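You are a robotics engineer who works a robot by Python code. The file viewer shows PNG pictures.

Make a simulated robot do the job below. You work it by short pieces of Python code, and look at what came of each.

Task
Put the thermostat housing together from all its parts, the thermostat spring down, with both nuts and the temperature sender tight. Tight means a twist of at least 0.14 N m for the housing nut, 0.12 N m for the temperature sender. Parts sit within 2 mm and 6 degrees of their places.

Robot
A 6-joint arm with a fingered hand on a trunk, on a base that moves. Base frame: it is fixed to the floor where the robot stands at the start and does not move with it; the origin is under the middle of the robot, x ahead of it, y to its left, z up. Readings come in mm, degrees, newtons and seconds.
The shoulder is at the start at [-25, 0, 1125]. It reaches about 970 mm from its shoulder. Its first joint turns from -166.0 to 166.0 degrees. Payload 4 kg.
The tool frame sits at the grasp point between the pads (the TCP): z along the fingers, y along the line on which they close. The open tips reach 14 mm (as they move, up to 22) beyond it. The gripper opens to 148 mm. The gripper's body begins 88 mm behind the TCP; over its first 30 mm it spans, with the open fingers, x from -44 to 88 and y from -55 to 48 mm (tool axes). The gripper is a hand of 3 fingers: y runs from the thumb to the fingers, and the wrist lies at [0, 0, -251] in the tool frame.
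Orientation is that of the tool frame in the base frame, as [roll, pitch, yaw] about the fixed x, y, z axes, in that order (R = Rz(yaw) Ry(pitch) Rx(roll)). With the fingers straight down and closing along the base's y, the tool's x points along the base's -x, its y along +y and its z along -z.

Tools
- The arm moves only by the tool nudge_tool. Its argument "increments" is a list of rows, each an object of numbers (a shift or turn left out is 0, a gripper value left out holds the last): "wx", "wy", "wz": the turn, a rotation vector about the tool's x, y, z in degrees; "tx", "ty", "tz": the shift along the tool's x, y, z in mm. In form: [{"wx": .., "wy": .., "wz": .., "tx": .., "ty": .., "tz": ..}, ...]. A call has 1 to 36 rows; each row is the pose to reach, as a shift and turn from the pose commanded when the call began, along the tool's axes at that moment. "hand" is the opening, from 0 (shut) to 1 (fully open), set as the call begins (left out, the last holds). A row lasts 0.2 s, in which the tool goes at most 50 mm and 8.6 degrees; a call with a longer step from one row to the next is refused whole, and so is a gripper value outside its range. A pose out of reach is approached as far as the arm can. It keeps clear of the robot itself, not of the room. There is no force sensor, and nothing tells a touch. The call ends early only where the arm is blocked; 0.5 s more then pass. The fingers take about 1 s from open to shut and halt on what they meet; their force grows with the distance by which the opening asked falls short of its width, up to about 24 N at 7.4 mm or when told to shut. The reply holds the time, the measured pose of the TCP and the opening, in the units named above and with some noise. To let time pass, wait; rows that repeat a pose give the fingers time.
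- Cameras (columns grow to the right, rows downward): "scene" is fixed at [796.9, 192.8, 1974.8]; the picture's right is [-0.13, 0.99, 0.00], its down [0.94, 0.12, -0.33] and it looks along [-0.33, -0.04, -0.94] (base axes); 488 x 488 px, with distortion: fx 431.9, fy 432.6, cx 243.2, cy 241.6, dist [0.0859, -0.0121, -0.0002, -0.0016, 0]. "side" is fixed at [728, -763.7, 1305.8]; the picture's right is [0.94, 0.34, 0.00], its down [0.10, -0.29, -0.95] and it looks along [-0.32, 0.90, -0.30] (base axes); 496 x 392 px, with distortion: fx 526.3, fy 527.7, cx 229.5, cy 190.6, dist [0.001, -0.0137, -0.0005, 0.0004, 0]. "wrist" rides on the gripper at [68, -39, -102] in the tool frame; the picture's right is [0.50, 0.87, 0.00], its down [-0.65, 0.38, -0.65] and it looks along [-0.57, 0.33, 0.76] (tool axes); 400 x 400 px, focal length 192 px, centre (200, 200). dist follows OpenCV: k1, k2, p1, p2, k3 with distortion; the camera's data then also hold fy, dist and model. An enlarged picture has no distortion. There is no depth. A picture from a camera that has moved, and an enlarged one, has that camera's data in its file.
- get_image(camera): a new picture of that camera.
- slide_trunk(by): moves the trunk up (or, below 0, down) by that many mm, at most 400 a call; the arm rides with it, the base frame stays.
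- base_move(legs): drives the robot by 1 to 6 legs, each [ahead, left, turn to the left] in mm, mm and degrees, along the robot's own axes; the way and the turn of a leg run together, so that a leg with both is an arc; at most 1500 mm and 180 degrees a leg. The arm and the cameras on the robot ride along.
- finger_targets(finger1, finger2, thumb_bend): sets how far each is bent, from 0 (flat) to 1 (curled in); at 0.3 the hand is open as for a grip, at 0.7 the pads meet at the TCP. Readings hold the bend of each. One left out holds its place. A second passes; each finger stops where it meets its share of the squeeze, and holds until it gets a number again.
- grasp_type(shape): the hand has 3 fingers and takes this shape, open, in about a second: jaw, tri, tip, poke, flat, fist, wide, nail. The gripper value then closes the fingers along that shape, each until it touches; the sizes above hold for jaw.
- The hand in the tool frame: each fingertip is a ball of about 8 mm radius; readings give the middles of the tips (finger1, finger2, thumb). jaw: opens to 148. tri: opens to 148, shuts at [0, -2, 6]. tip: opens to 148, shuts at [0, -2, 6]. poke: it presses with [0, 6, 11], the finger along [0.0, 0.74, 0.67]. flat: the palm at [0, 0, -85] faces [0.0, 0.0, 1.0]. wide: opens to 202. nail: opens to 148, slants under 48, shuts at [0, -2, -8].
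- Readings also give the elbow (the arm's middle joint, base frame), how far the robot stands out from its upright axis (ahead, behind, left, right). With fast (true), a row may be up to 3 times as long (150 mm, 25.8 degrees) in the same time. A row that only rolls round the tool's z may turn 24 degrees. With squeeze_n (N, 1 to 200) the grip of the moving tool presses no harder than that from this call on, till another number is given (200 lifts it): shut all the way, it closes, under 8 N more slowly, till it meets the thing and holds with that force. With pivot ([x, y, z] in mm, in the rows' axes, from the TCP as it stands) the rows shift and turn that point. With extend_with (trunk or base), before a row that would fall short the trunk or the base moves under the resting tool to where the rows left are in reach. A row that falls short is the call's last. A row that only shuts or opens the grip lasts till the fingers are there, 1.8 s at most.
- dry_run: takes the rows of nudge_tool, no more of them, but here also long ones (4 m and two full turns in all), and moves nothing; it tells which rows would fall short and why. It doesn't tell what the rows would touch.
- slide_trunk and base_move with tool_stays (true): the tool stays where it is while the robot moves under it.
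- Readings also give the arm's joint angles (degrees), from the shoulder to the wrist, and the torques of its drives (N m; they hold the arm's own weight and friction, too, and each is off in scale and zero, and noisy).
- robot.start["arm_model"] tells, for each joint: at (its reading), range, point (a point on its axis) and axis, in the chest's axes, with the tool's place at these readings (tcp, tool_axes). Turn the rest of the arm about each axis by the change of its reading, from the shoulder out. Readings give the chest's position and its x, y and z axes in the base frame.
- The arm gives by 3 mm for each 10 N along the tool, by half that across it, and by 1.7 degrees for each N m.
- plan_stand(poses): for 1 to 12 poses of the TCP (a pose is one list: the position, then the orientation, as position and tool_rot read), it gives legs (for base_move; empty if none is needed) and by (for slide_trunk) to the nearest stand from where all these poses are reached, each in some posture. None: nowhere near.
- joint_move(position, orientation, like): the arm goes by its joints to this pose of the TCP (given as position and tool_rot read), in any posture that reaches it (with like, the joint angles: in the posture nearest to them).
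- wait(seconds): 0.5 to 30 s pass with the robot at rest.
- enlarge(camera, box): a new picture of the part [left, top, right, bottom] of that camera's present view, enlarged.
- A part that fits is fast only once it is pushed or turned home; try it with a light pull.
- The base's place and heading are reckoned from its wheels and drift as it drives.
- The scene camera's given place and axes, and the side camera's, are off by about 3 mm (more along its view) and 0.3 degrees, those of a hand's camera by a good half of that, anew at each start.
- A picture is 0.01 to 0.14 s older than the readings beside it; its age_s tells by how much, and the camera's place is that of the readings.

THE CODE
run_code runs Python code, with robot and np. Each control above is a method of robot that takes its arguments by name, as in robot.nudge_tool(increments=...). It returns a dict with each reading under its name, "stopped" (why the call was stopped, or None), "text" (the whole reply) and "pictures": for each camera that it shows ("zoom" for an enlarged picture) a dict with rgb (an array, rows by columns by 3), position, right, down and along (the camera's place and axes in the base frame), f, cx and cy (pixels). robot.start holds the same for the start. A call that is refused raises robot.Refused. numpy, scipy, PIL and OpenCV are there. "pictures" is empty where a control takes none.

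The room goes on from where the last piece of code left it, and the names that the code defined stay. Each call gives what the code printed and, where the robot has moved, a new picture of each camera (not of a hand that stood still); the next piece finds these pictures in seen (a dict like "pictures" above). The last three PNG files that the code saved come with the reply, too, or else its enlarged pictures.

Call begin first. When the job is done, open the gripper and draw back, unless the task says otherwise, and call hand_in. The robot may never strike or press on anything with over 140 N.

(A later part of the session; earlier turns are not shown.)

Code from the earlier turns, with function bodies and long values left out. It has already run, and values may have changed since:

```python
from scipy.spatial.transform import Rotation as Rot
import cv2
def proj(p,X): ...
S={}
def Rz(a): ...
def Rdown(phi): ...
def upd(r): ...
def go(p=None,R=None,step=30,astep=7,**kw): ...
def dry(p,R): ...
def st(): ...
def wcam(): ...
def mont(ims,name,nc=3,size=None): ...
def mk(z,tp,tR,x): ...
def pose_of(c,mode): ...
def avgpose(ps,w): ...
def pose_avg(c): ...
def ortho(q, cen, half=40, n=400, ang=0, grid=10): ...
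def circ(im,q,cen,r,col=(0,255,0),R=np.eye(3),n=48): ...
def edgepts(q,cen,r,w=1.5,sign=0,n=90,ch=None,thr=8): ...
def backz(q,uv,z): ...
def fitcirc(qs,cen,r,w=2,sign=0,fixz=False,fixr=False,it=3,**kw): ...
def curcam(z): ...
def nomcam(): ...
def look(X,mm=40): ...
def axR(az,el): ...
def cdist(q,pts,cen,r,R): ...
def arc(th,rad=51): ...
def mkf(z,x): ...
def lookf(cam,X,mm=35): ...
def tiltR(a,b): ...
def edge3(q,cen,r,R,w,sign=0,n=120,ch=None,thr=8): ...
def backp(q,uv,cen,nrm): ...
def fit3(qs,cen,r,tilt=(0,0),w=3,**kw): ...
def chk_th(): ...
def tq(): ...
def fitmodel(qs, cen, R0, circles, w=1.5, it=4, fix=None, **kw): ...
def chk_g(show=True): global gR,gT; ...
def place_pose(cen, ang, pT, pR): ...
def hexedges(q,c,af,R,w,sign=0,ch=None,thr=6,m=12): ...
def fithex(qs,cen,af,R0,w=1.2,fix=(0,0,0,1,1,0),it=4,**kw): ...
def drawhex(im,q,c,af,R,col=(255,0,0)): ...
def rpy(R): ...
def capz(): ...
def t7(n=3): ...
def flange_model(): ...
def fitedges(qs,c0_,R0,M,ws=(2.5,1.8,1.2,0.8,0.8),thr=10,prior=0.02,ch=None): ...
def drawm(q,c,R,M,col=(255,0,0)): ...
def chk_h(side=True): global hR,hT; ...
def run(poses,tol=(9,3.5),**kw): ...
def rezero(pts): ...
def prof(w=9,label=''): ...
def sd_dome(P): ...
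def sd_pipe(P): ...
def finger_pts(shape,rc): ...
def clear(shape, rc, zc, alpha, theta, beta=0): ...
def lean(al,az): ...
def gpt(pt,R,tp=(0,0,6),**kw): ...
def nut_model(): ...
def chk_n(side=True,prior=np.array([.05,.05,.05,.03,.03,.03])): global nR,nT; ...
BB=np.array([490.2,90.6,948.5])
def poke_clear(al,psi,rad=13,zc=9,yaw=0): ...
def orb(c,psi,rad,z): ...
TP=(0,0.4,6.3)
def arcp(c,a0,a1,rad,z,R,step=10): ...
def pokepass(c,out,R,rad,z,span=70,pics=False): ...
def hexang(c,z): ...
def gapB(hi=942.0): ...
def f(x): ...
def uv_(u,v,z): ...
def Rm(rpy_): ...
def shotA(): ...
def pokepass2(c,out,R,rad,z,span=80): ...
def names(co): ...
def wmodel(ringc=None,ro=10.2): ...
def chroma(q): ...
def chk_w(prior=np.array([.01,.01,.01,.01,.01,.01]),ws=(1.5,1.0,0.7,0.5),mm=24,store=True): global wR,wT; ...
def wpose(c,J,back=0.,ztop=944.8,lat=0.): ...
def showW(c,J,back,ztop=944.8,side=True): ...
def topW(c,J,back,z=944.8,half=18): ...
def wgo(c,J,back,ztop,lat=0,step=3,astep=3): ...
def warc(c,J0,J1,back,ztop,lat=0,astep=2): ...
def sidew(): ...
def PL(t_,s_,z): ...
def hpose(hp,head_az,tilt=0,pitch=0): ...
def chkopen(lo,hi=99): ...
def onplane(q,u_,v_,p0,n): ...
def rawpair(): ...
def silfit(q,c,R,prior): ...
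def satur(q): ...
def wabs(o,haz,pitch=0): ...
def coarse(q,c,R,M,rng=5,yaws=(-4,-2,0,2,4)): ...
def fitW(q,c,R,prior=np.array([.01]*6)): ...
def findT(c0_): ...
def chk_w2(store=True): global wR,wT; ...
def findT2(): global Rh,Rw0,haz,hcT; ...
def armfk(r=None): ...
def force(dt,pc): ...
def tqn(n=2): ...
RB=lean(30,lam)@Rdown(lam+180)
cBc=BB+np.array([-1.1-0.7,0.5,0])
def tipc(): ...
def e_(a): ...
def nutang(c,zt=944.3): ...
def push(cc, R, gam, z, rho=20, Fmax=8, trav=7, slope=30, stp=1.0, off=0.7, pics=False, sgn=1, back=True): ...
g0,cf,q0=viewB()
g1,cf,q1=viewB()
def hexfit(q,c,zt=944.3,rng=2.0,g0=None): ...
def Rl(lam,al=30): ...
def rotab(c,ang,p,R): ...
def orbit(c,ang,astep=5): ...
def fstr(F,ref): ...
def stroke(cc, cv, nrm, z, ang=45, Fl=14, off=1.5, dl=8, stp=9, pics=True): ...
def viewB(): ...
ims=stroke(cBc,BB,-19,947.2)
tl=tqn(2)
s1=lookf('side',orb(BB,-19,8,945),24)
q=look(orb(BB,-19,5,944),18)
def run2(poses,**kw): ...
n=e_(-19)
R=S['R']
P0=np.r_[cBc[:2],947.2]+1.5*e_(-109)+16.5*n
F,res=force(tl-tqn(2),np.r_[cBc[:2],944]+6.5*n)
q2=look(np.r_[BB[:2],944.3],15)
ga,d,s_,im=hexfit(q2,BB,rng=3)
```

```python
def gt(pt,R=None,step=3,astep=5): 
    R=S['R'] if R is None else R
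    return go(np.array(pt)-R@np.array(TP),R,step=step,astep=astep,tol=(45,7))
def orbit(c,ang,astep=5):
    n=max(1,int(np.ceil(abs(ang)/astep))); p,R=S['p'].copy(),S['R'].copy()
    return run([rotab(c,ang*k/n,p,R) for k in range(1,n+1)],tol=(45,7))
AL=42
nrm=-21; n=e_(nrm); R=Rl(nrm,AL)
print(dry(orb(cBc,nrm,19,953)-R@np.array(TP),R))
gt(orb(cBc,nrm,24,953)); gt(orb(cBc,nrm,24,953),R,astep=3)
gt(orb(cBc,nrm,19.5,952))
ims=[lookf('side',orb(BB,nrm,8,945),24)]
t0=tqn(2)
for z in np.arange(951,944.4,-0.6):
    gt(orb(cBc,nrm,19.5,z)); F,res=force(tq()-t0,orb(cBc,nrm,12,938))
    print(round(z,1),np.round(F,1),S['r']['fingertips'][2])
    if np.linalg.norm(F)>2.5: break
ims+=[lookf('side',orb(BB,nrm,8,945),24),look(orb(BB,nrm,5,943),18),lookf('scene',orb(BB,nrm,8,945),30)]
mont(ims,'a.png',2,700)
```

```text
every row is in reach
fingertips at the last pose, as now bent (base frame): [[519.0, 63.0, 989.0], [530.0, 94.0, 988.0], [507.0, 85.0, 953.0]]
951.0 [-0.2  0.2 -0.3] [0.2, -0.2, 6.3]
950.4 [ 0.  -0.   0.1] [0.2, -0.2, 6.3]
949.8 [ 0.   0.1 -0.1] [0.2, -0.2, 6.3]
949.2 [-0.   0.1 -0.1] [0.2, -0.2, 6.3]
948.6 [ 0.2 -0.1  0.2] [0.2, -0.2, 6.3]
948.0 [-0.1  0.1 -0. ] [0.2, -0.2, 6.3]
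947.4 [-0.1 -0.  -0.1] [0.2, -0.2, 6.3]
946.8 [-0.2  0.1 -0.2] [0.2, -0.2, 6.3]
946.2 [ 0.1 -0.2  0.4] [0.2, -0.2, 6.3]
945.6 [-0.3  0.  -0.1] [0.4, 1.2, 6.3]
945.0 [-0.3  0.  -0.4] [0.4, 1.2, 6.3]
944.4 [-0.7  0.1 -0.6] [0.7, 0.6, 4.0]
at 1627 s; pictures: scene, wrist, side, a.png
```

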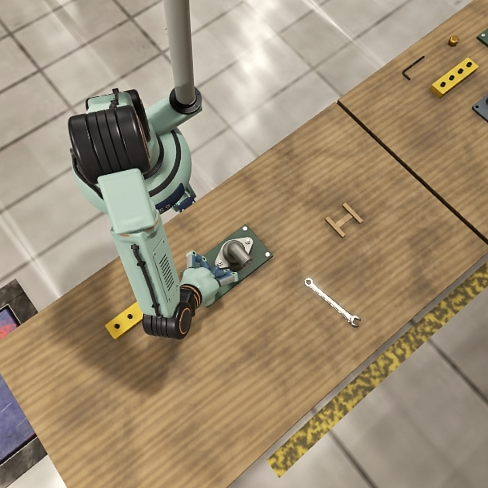

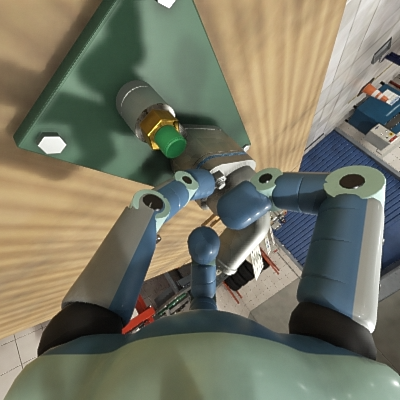

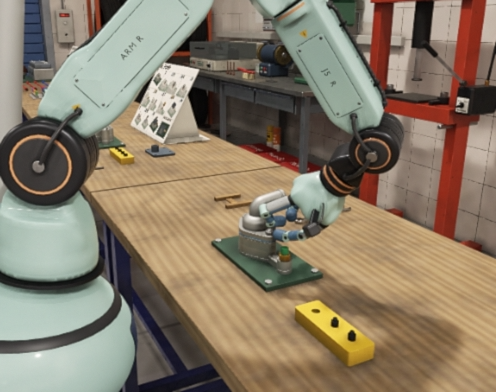

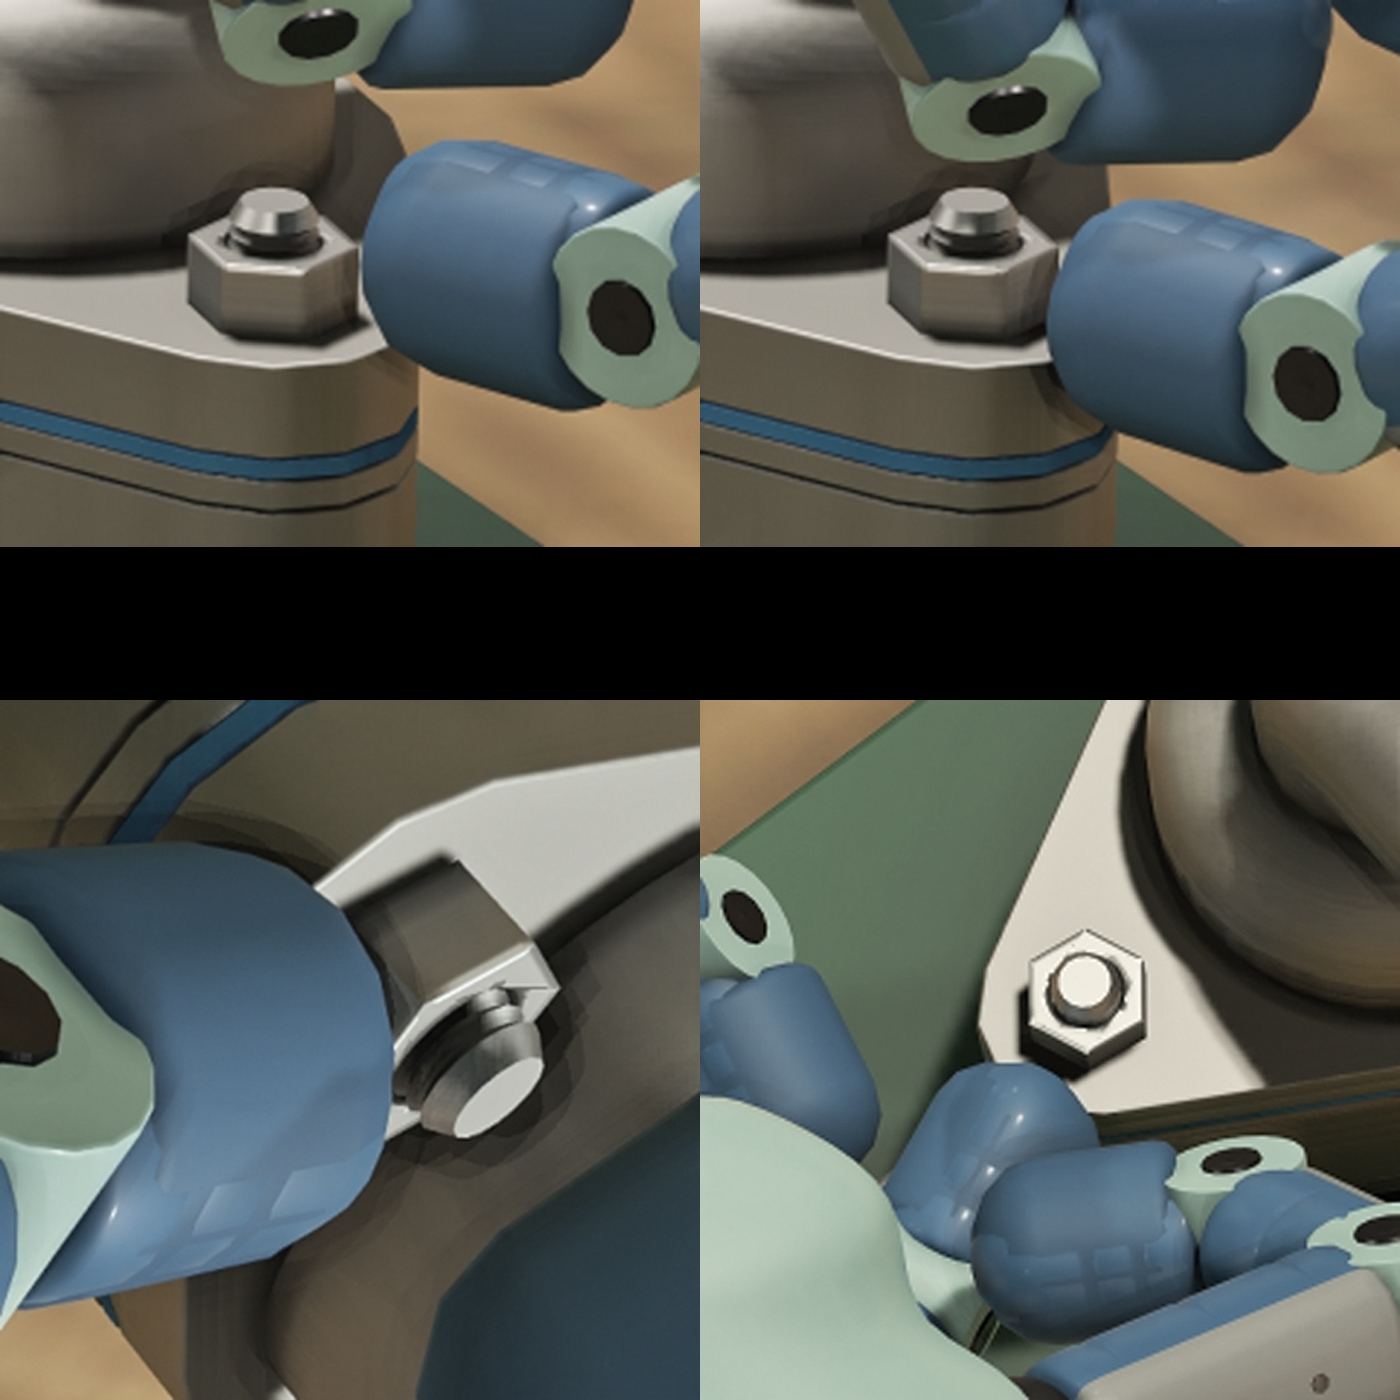

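```python
gt(orb(cBc,nrm,19.5,949)); gt(orb(cBc,nrm,19.5,947.4)); t0=tqn(2)
p=tipc().copy(); F=np.zeros(3); ims=[]
for k in range(12):
    sl=np.radians(14 if np.linalg.norm(F)>2 else 0)
    p=p+1.2*(-n*np.cos(sl)-[0,0,np.sin(sl)]); gt(p); F,res=force(tq()-t0,orb(cBc,nrm,6.5,940))
    print('r %.1f z %.1f'%((p-cBc)@n,p[2]),fstr(F,nrm+180),S['r']['fingertips'][2],np.round(S['pm']-S['p'],1))
    if np.linalg.norm(F)>11: break
ims=[lookf('side',orb(BB,nrm,8,945),24),look(orb(BB,nrm,5,943),18),lookf('scene',orb(BB,nrm,8,945),25)]
mont(ims,'a.png',2,700)
```

```text
r 18.3 z 947.4 F 0.7 Fh 0.5 az-ref -4 el 44 [-0.1, 0.8, 4.9] [ 1.2 -0.9  1.5]
r 17.1 z 947.4 F 1.0 Fh 0.9 az-ref 17 el 34 [-0.1, 0.8, 4.9] [ 0.7 -0.1 -0.2]
r 15.9 z 947.4 F 1.4 Fh 1.2 az-ref 2 el 28 [-0.1, 0.8, 4.9] [ 0.5  1.9 -0. ]
r 14.7 z 947.4 F 1.7 Fh 1.5 az-ref -5 el 26 [-0.1, 0.8, 4.9] [1.3 0.7 0.1]
r 13.5 z 947.4 F 1.8 Fh 1.7 az-ref 19 el 23 [-0.2, -0.2, 6.2] [2.  0.3 0.3]
r 12.3 z 947.4 F 5.8 Fh 5.5 az-ref -8 el 19 [-0.2, -0.2, 6.2] [3.2 0.6 1.9]
r 11.1 z 947.1 F 6.7 Fh 6.2 az-ref -2 el 21 [-0.2, -0.2, 6.2] [4.2 0.  2.2]
r 10.0 z 946.8 F 9.3 Fh 8.8 az-ref -6 el 20 [-0.2, -0.2, 6.2] [ 5.  -0.3  2.6]
r 8.8 z 946.5 F 11.4 Fh 10.5 az-ref 2 el 23 [-0.2, -0.2, 6.2] [ 6.  -0.3  2.8]
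at 1632 s; pictures: scene, wrist, side, a.png
```

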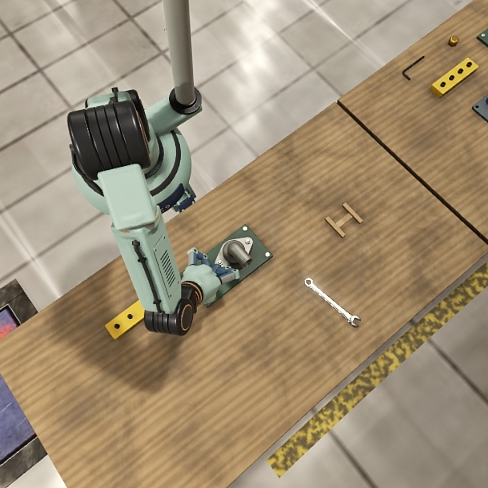

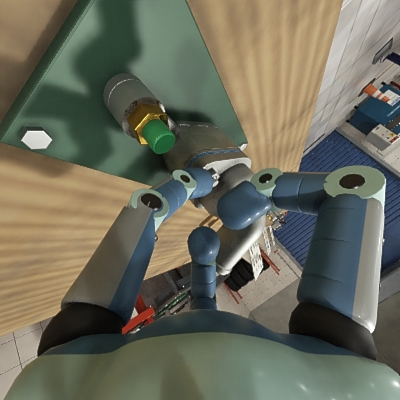

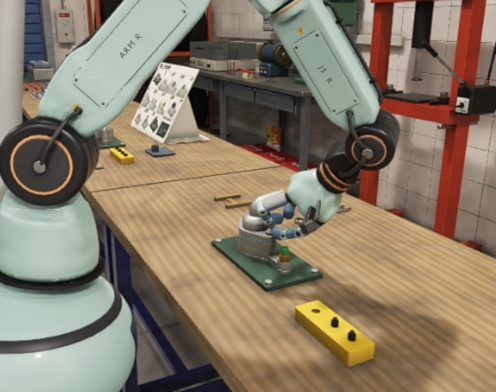

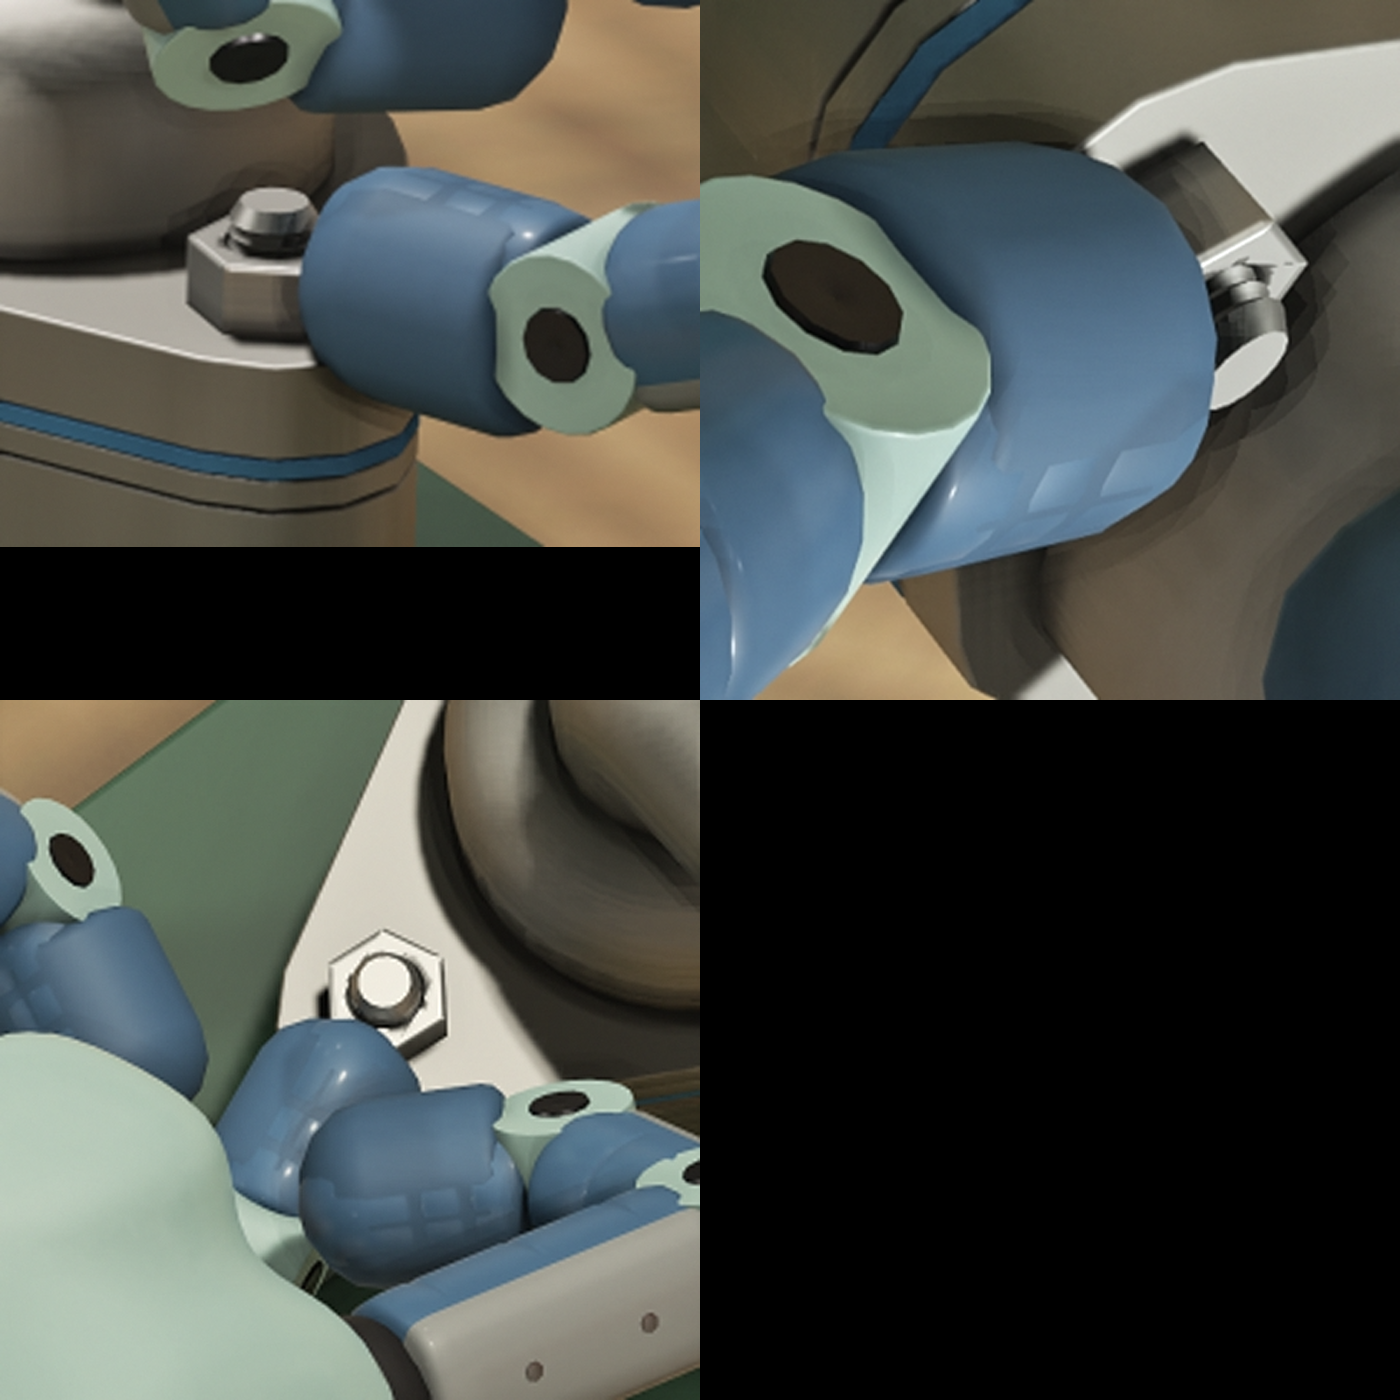

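```python
def sang(c,g0=None,mm=16):
    q=lookf('scene',np.r_[c[:2],944.3],mm); ga,d,s_,im=hexfit(q,c,rng=1.5,g0=g0)
    k=im.shape[0]; return ga,d,s_,im[k//4:3*k//4,k//4:3*k//4]
g,d,s_,im=sang(BB); print(g,d,s_); ims=[im]
done=0; Tq=[]
for k in range(5):
    orbit(cBc,-9); done+=9; Tq.append((tq(),dict(S['r'])))
    g,d,s_,im=sang(BB,g0=g-6); print(done,g,d,round(s_),S['r']['fingertips'][2],np.round(S['pm']-S['p'],1)); ims.append(im)
mont(ims,'a.png',3,500)
```

```text
9.5 [-0.5  -0.17] 358.93292985941076
9 5.0 [ 0.09 -0.24] 348 [-0.2, -0.2, 6.2] [ 5.4 -0.6  2.7]
18 0.75 [-0.42 -0.33] 335 [-0.2, -0.9, 6.2] [ 5.4 -0.1  3.4]
27 -4.5 [-0.5  -0.25] 333 [-0.2, -0.9, 6.2] [ 4.6 -1.   2.3]
36 -25.0 [-0.42 -0.25] 333 [-0.2, -0.9, 6.2] [ 1.9 -3.2  2.3]
45 -31.5 [ 0.   -0.42] 327 [-0.2, -0.9, 6.2] [ 3.3 -2.2  3.7]
at 1637 s; pictures: scene, wrist, side, a.png
```

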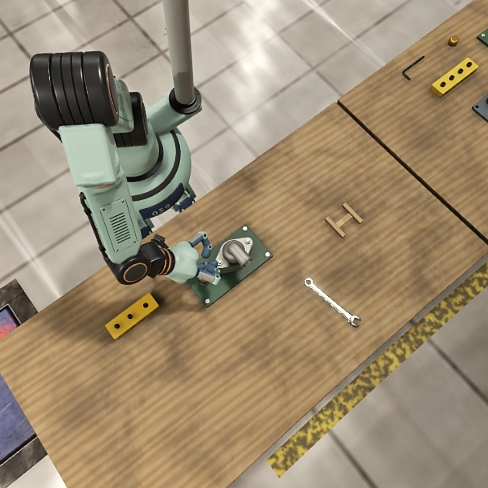

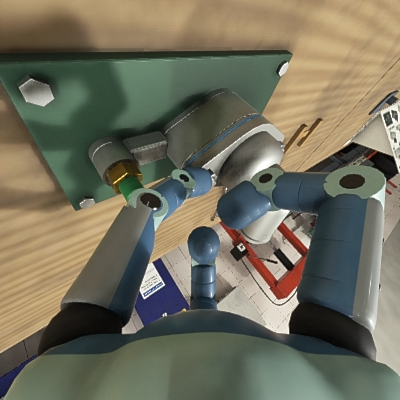

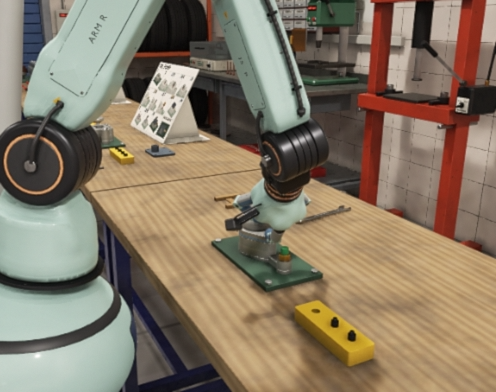

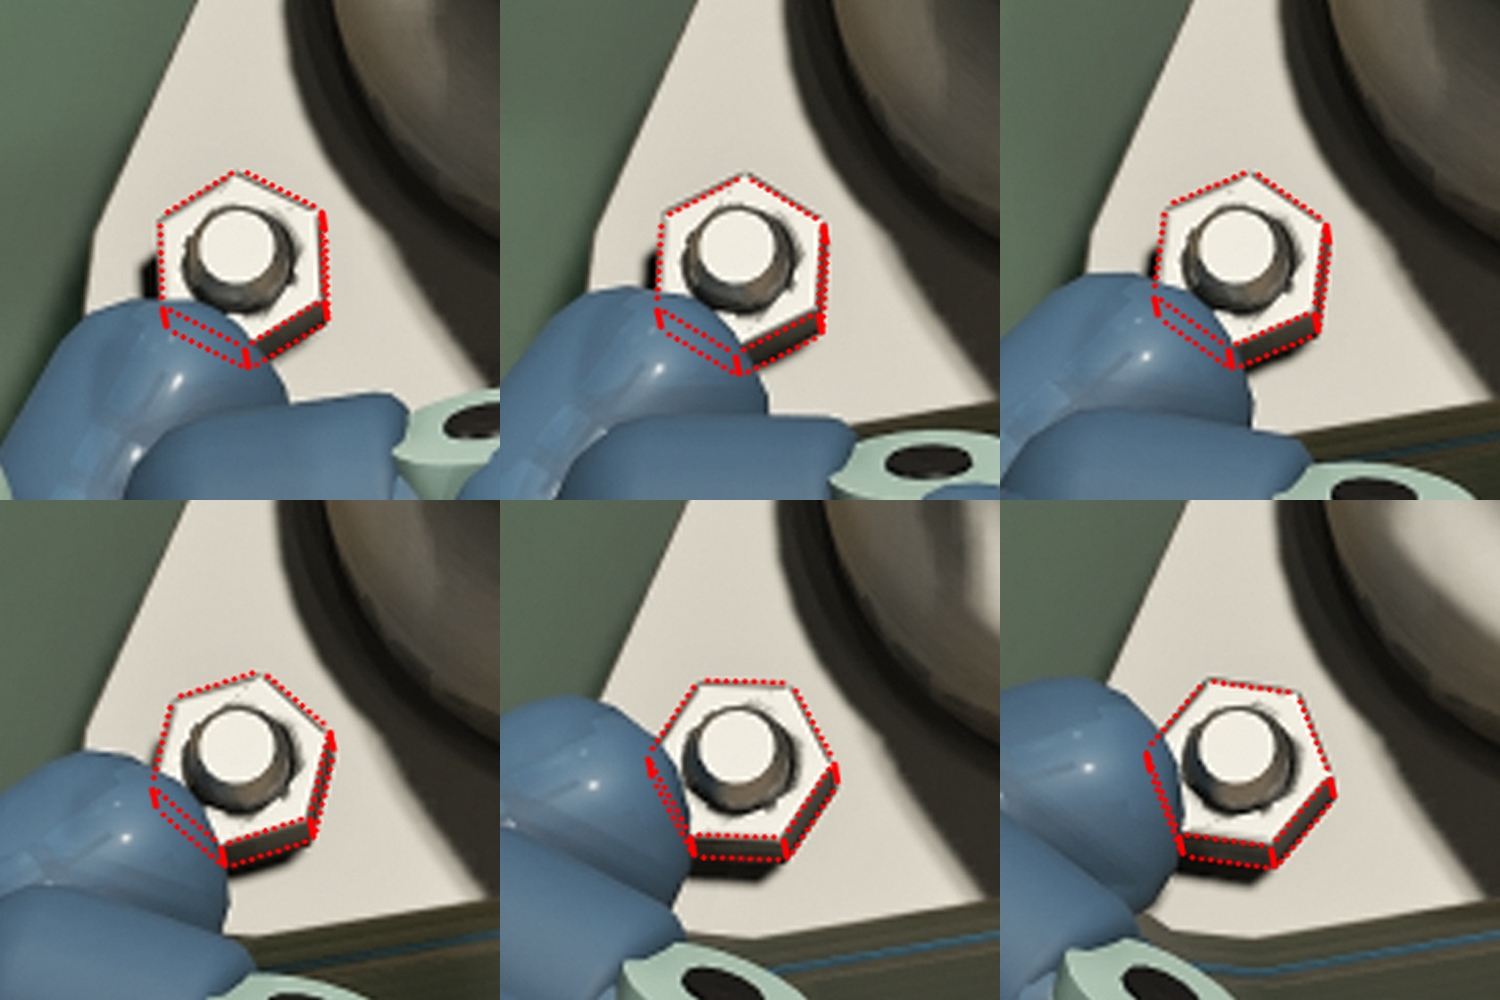

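```python
NB=dict(g=g)   # unwrapped corner angle of nut B
def unload(cc,nrm,z=947.4,rr=21):
    n=e_(nrm); gt(np.r_[cc[:2],z]+14*n,step=2); gt(np.r_[cc[:2],z+1.5]+rr*n,step=3)
def load(cc,nrm,lam=None,z=947.4,r_end=8.5,off=0.5,al=42,sl=14):
    n=e_(nrm); t=e_(nrm-90); R=Rl(nrm if lam is None else lam,al); c3=np.r_[cc[:2],z]+off*t
    gt(c3+19*n+[0,0,1.5],R,step=3); gt(c3+14*n,step=2); gt(c3+r_end*n-[0,0,(13.5-r_end)*np.tan(np.radians(sl))],step=1.5)
def drive(cc,cv,N,ang,stp=12):
    k=int(np.ceil(ang/stp)); g0=N['g']; done=0; ims=[]
    for i in range(k):
        orbit(cc,-ang/k); done+=ang/k
        g,d,s_,im=sang(cv,g0=N['g']-ang/k*0.7); N['g']=g; ims.append(im)
        print('  hand %.0f nut %.1f (%.1f)'%(done,g0-g,g),round(s_),np.round(S['pm']-S['p'],1))
        if done-(g0-g)>24: print('  lagging'); return done,False,ims
    return done,True,ims
done,ok,ims=drive(cBc,BB,NB,26,13); cur=-66-done
allim=[ims[-1]]
for it in range(2):
    if not ok: break
    unload(cBc,cur)
    nrm=(NB['g']+30+50)%60-50-0   # flat normal in -50..10
    if nrm>-5: nrm-=60
    orbit(cBc,nrm-cur,7); print('flat',nrm)
    load(cBc,nrm)
    done,ok,ims=drive(cBc,BB,NB,nrm+92); cur=nrm-done; allim.append(ims[-1])
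unload(cBc,cur); g,d,s_,im=sang(BB,g0=NB['g']); NB['g']=g; print(g)
mont(allim+[im],'a.png',4,400)
```

```text
hand 13 nut 18.9 (-50.4) 376 [ 2.2 -3.5  3.8]
STOPPED None 4.278419355924032 5.631553026478153
Traceback (most recent call last):
  File "code174", line 15, in <module>
    done,ok,ims=drive(cBc,BB,NB,26,13); cur=-66-done
                ~~~~~^^^^^^^^^^^^^^^^^
  File "code174", line 10, in drive
    orbit(cc,-ang/k); done+=ang/k
    ~~~~~^^^^^^^^^^^
  File "code171", line 6, in orbit
    return run([rotab(c,ang*k/n,p,R) for k in range(1,n+1)],tol=(45,7))
  File "code76", line 14, in run
    raise RuntimeError(r['text'])
RuntimeError: time_s: 1642.6
position: [489.8, 75.1, 953.7]
tool_rot: [138.3, -0.5, -176.4]
opening: 0.0
shape: poke
bend: [0.78, 0.78, 0.89]
fingertips: [[16.9, 10.8, -32.6], [-16.2, 9.8, -31.5], [-0.2, -0.9, 6.2]]
joint angles: [29.1, 12.3, 0.0, 146.9, 86.1, 44.5, -158.1]
joint torques: [-3.02, -10.15, -0.31, -4.15, 0.82, 1.9, 0.14]
elbow: [383.2, -105.0, 1465.1]
out of reach, approached as far as the arm can: row 3 (row 3: joint 3 at its end (1 is at the shoulder); short by 3.0 mm and 6.0 degrees)
joints allow a turn about the tool's z of: [330.0, -10.0]
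trunk travel left (down, up): [-275.0, 42.0]
robot x, y, heading: [249.9, -148.9, 44.2]
stands out: [379.0, 279.0, 330.0, 260.0]
chest position: [213.4, -187.9, 1128.6]
chest axes: [[0.7089, 0.693, -0.1315], [-0.699, 0.7152, 0.001], [0.0948, 0.0912, 0.9913]]
at 1643 s; pictures: scene, wrist, side, 2193_zoom.png
```

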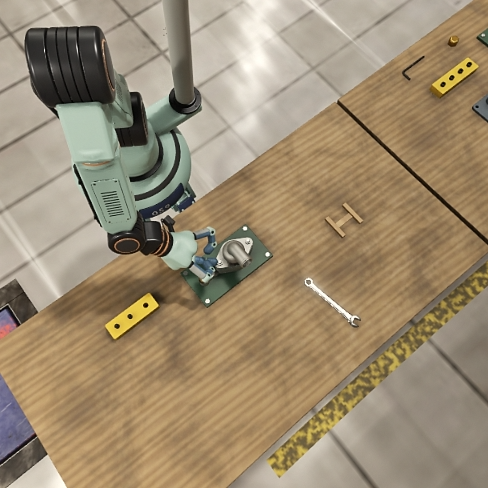

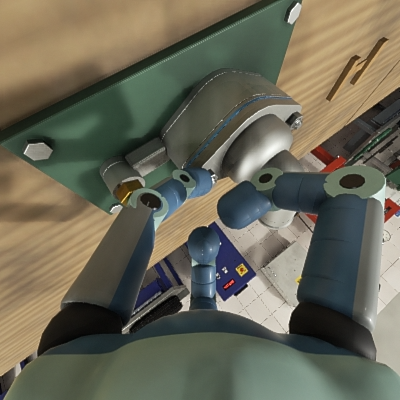

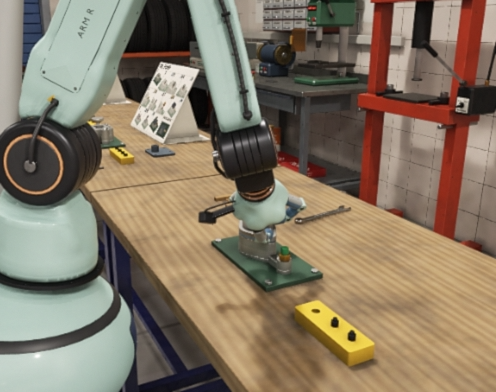

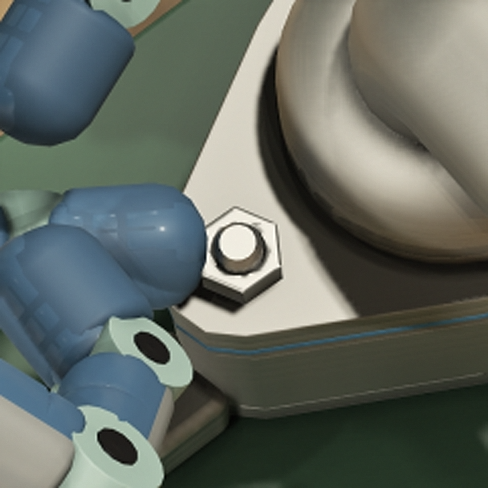

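```python
p_,R_=S['p']+9*e_(-75)+[0,0,3],Rz(5)@S['R']
go(p_,R_,step=3,astep=2,tol=(15,7)); st()
go(S['p']+10*e_(-60)+[0,0,10],Rz(20)@S['R'],step=4,astep=5,tol=(15,7)); st()
g,d,s_,im=sang(BB,g0=NB['g']-8); print(g,s_); NB['g']=g
```

```text
pos [492.7  71.3 956.3] err [ 0.57  4.89 -0.4 ] rerr [ 0.1   0.01 -0.1 ] phi 98.1 open 0.0 tips [[16.9, 10.8, -32.6], [-16.2, 9.8, -31.5], [0.5, 0.3, 6.1]] q [30.8, 13.3, 0.0, 144.1, 78.9, 46.6, -156.5]
pos [498.4  62.7 965.5] err [ 1.27  4.95 -1.2 ] rerr [ 0.1  -0.18  0.3 ] phi 118.6 open 0.0 tips [[16.9, 10.8, -32.6], [-16.2, 9.8, -31.5], [0.5, 0.3, 6.1]] q [31.5, 16.6, 0.0, 133.3, 56.9, 55.4, -153.0]
-54.6 481.60172114006184
at 1648 s; pictures: scene, wrist, side, 2198_zoom.png
```

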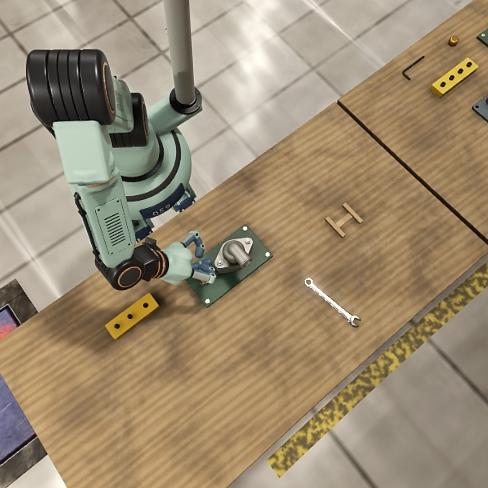

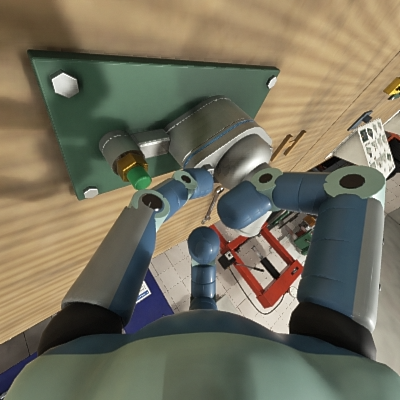

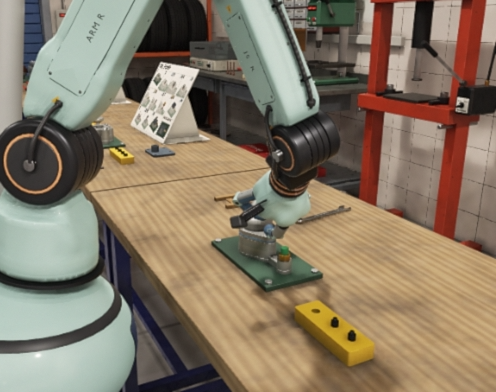

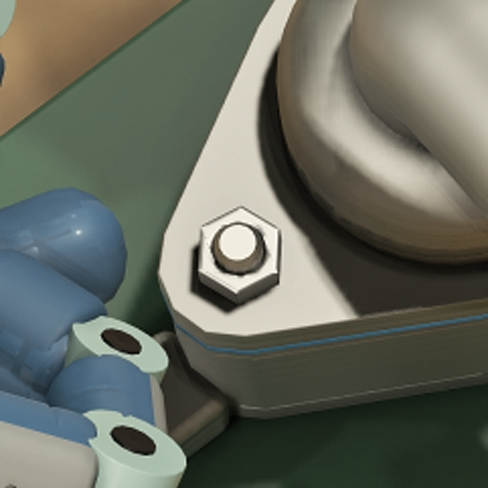

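```python
D=[];E=[]
for lam in (-55,-45,-35,-25,-35,-45,-55,-45):
    gt(orb(cBc,lam,34,962+(lam%20)/5),Rl(lam,42),step=4); D.append(S['pm']-S['p']); E.append(np.degrees(Rot.from_matrix(S['Rm']@S['R'].T).as_rotvec()))
print(np.round(D,1),np.mean(D,0),np.mean(E,0))
S['p']=S['p']+np.mean(D,0)-np.array([0.86,0.53,-0.15])
def drive(cc,cv,N,ang,stp=12):
    k=int(np.ceil(ang/stp)); g0=N['g']; done=0; ims=[]
    for i in range(k):
        orbit(cc,-ang/k); done+=ang/k
        g,d,s_,im=sang(cv,g0=N['g']-ang/k*0.7); N['g']=g; ims.append(im)
        print('  hand %.0f nut %.1f (%.1f)'%(done,g0-g,g),round(s_),np.round(S['pm']-S['p'],1))
        if done-(g0-g)>24: print('  lagging'); return done,False,ims
    return done,True,ims
def nextflat(g,hi): return hi-((hi-(g+30))%60)
cur=-45; allim=[]
gt(orb(cBc,cur,22,950),step=3)
for it in range(2):
    nrm=nextflat(NB['g'],-10); print('flat',nrm)
    orbit(cBc,nrm-cur,7); load(cBc,nrm)
    done,ok,ims=drive(cBc,BB,NB,nrm+78); cur=nrm-done; allim.append(ims[-1])
    unload(cBc,cur); g,d,s_,im=sang(BB,g0=NB['g']); NB['g']=g; print('free',g); allim.append(im)
    if not ok: break
mont(allim,'a.png',4,400)
```

```text
[[ 0.4  4.7 -1.2]
 [ 1.1  2.7 -1.2]
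 [ 2.1  4.9  0.7]
 [ 2.5  4.5 -1.8]
 [ 2.1  4.3 -1.9]
 [ 2.4  3.9 -1.1]
 [ 2.4  5.4 -1.7]
 [ 1.4  2.6 -1.9]] [ 1.78  4.14 -1.28] [-0.06 -0.11  0.07]
flat -24.6
  hand 11 nut 7.7 (-62.3) 344 [ 5.2 -2.   2.1]
  hand 21 nut 17.5 (-72.1) 348 [ 4.6 -3.   2.2]
  hand 32 nut 27.7 (-82.3) 345 [ 3.2 -4.4  2.3]
  hand 43 nut 40.4 (-95.0) 335 [ 3.6 -4.6  1.3]
  hand 53 nut 47.4 (-102.0) 360 [ 1.5 -5.3  2.5]
free -108.22999999999999
flat -18.22999999999999
  hand 12 nut 2.1 (-110.3) 327 [ 5.1 -0.4  2.4]
  hand 24 nut -0.0 (-108.2) 346 [ 5.5 -3.2  2. ]
  hand 36 nut -2.9 (-105.3) 327 [ 4.8 -4.5  2.3]
  lagging
free -99.3334
at 1679 s; pictures: scene, wrist, side, a.png
```

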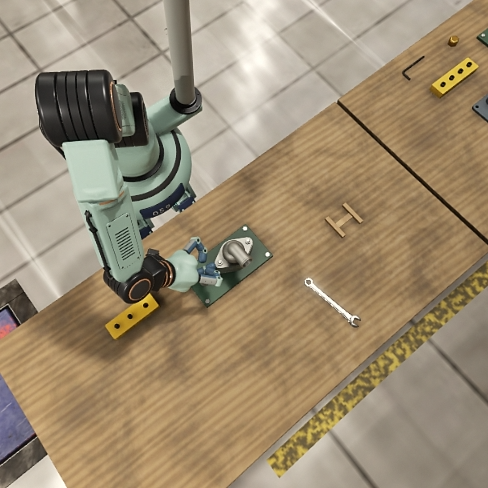

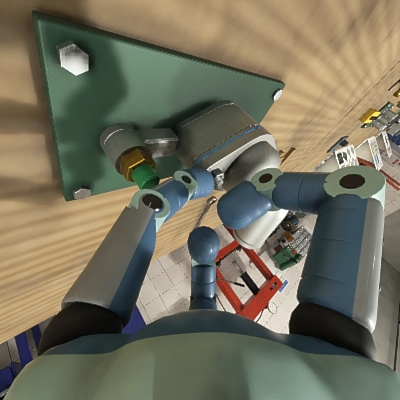

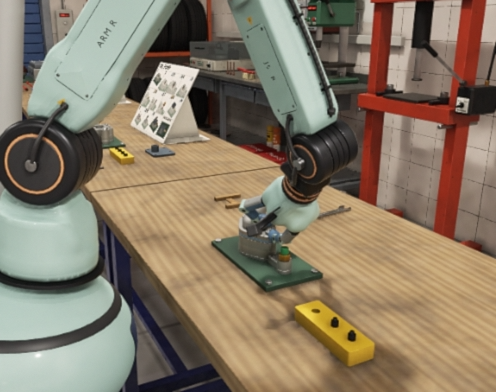

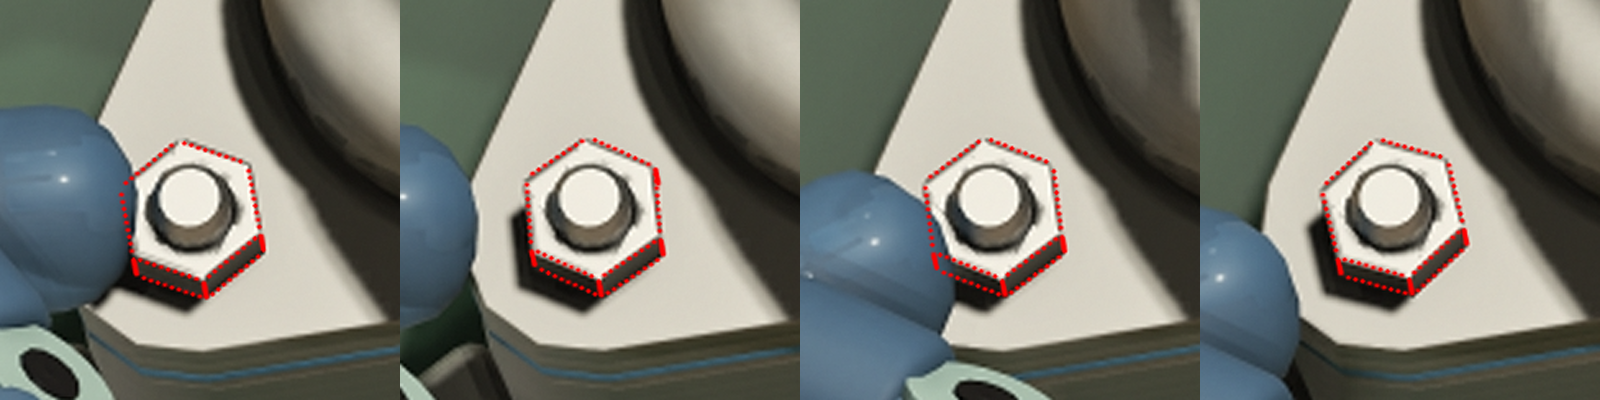

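```python
MOFF=np.array([0.86,0.53,-0.15])
def tipm(): return S['pm']-MOFF+S['Rm']@np.array(S['r']['fingertips'][2])
class Pusher:
    def __init__(s,cc,cv,N,kflat,lam,al=42,z=947.4,sgn=1,ang=None):
        # flat normal = N['g']+30+60*kflat
        s.cc,s.cv,s.N,s.k,s.sgn,s.z=cc,cv,N,kflat,sgn,z; s.R=Rl(lam,al); s.ang=ang or sang; s.ims=[]; s.log=[]
    def nrm(s): return s.N['g']+30+60*s.k
    def start(s,off=2.0):
        n=e_(s.nrm()); t=e_(s.nrm()-90*s.sgn); c3=np.r_[s.cc[:2],s.z]+off*t
        gt(c3+20*n+[0,0,2],s.R,step=3); gt(c3+18*n+[0,0,1.5],step=2); s.t0=tqn(3); gt(c3+14.5*n,step=1.5)
        s.path=[c3+20*n+[0,0,2],tipc().copy()]; s.read()
    def read(s,m=2,show=True):
        T_=[tq()];P_=[tipm()]
        for i in range(m-1): upd(robot.wait(seconds=0.5)); T_.append(tq()); P_.append(tipm())
        g,d,sc_,im=s.ang(s.cv,g0=s.N['g']-2*s.sgn); s.N['g']=g; s.im=im
        n=e_(s.nrm()); t=e_(s.nrm()-90*s.sgn); b=np.mean(P_,0)-np.r_[s.cc[:2],0]; s.x=b@t; s.b=b
        s.F,res=force(np.mean(T_,0)-s.t0,np.r_[s.cc[:2],944]+6.5*n+3*t)
        s.Fn,s.Ft=-s.F@n,s.F@t; s.T=(s.Fn*np.clip(s.x,-3.75,3.75)+s.Ft*6.5)/1000
        s.log.append((g,s.Fn,s.Ft,-s.F[2],s.x,b@n,b[2],s.T))
        if show: print('nut %.1f | Fn %.1f Ft %.1f Fv %.1f rho %.0f | ball x %.1f r %.1f z %.1f | T %.3f'%(g,s.Fn,s.Ft,-s.F[2],np.degrees(np.arctan2(s.Ft,s.Fn)),s.x,b@n,b[2],s.T),S['r']['fingertips'][2])
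    def step(s,Fn,rho,el=21,gain=0.4,mx=2.5):
        n=e_(s.nrm()); t=e_(s.nrm()-90*s.sgn)
        Fd=-Fn*n+Fn*np.tan(np.radians(rho))*t-np.array([0,0,Fn*np.tan(np.radians(el))]); d=gain*(Fd-s.F)
        if np.linalg.norm(d)>mx: d*=mx/np.linalg.norm(d)
        gt(tipc()+d,step=1.5); s.path.append(tipc().copy()); s.read()
    def stop(s):
        n=e_(s.nrm()); b=np.r_[s.cc[:2],0]+s.b
        gt(b+0.5*n,step=2); gt(b+7*n+[0,0,2.5],step=3)
        g,d,sc_,im=s.ang(s.cv,g0=s.N['g']); s.N['g']=g; s.im=im; print('released: nut %.1f'%g)
PB=Pusher(cBc,BB,NB,0,-62); print(PB.nrm())
PB.start(off=2.5); ims=[PB.im]
for Fn,rho in [(6,5),(9,10),(11,15),(12,20),(12,25),(12,30),(12,30),(12,35)]:
    PB.step(Fn,rho); ims.append(PB.im)
    if PB.x>5.5: print('at the corner'); break
mont(ims,'a.png',5,320)
```

```text
-69.3334
nut -97.3 | Fn 2.2 Ft -0.3 Fv 0.9 rho -7 | ball x 4.2 r 13.9 z 948.4 | T 0.007 [-0.3, 0.9, 6.1]
nut -97.1 | Fn 3.7 Ft -0.9 Fv 1.6 rho -14 | ball x 3.9 r 15.0 z 948.5 | T 0.008 [-0.1, 0.0, 5.3]
nut -97.1 | Fn 9.0 Ft -0.5 Fv 4.6 rho -3 | ball x 4.1 r 13.3 z 948.0 | T 0.030 [-0.2, 0.5, 5.9]
nut -96.8 | Fn 11.9 Ft -0.3 Fv 5.7 rho -1 | ball x 6.8 r 15.3 z 948.5 | T 0.043 [0.1, -0.5, 5.2]
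at the corner
at 1687 s; pictures: scene, wrist, side, a.png
```

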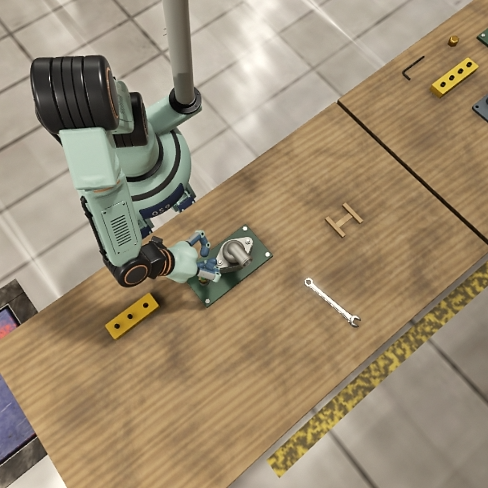

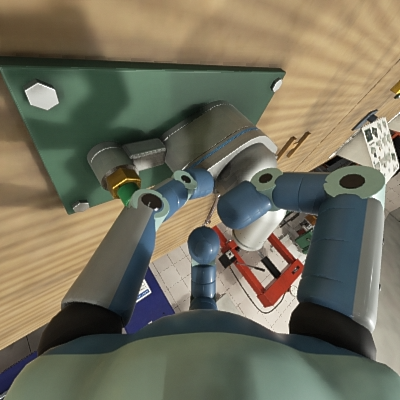

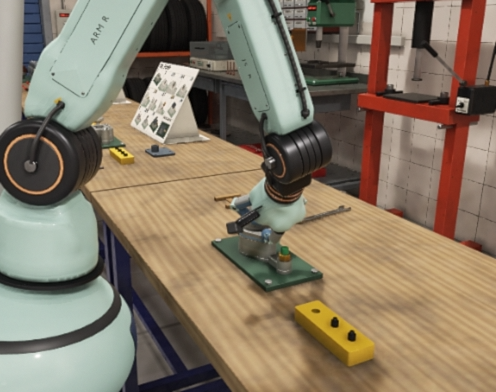

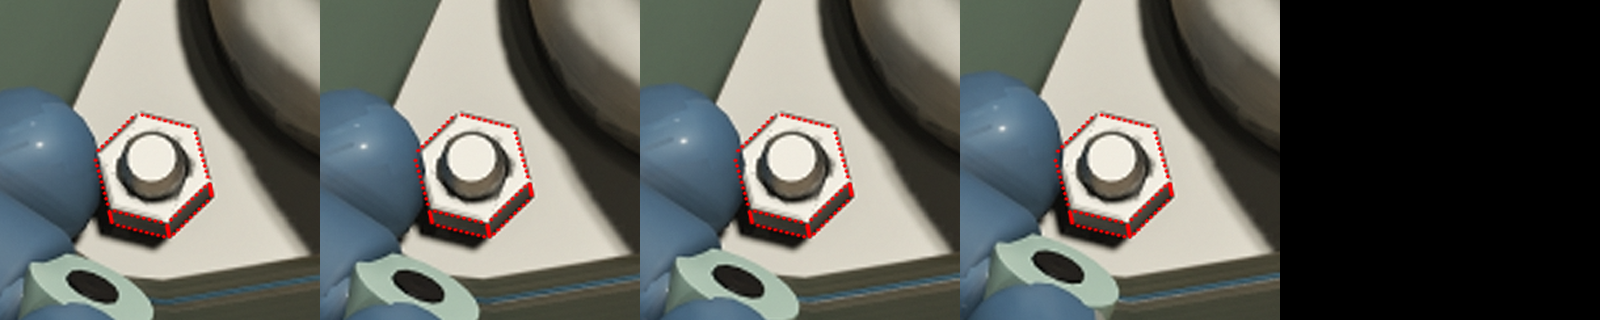

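```python
PB.stop()
PB=Pusher(cBc,BB,NB,0,-28,al=32,z=947.0); print(PB.nrm())
n=e_(PB.nrm()); t=e_(PB.nrm()-90)
gt(np.r_[cBc[:2],951]+23*n,step=3); gt(np.r_[cBc[:2],951]+23*n,PB.R,astep=4)
gt(np.r_[cBc[:2],950.5]+17.5*n+1.5*t); t0=tqn(2)
for z in np.arange(949.5,944.4,-0.6):
    gt(np.r_[cBc[:2],z]+17.5*n+1.5*t); F,res=force(tq()-t0,tipc()-[0,0,8])
    print(round(z,1),np.round(F,1),S['r']['fingertips'][2],np.round(tipm()-np.r_[cBc[:2],0],1))
    if np.linalg.norm(F)>2: break
ims=[lookf('side',orb(BB,-60,8,945),24),look(orb(BB,-60,5,943),18),lookf('scene',orb(BB,-60,8,945),25)]
gt(np.r_[cBc[:2],950.5]+17.5*n+1.5*t)
mont(ims,'a.png',2,700)
```

```text
released: nut -97.6
-67.5834
949.5 [-0.1  0.3 -0.6] [0.1, -0.5, 5.2] [  7.6 -17.  949.6]
948.9 [-0.1  0.4 -0.6] [0.1, -0.5, 5.2] [  6.8 -16.2 948.3]
948.3 [-0.2  0.1 -0.3] [0.1, -0.5, 5.2] [  6.7 -16.2 948.3]
947.7 [-0.2  0.1 -0.2] [0.3, 1.2, 5.6] [  4.4 -16.  948.1]
947.1 [-0.2  0.3 -0.7] [0.3, 1.2, 5.6] [  4.4 -16.1 948.1]
946.5 [-0.4  0.5 -1.6] [0.3, 1.3, 4.6] [  6.1 -16.6 950.2]
945.9 [-0.6  0.8 -1.8] [0.5, 1.9, 5.4] [  4.4 -17.9 948. ]
at 1697 s; pictures: scene, wrist, side, a.png
```

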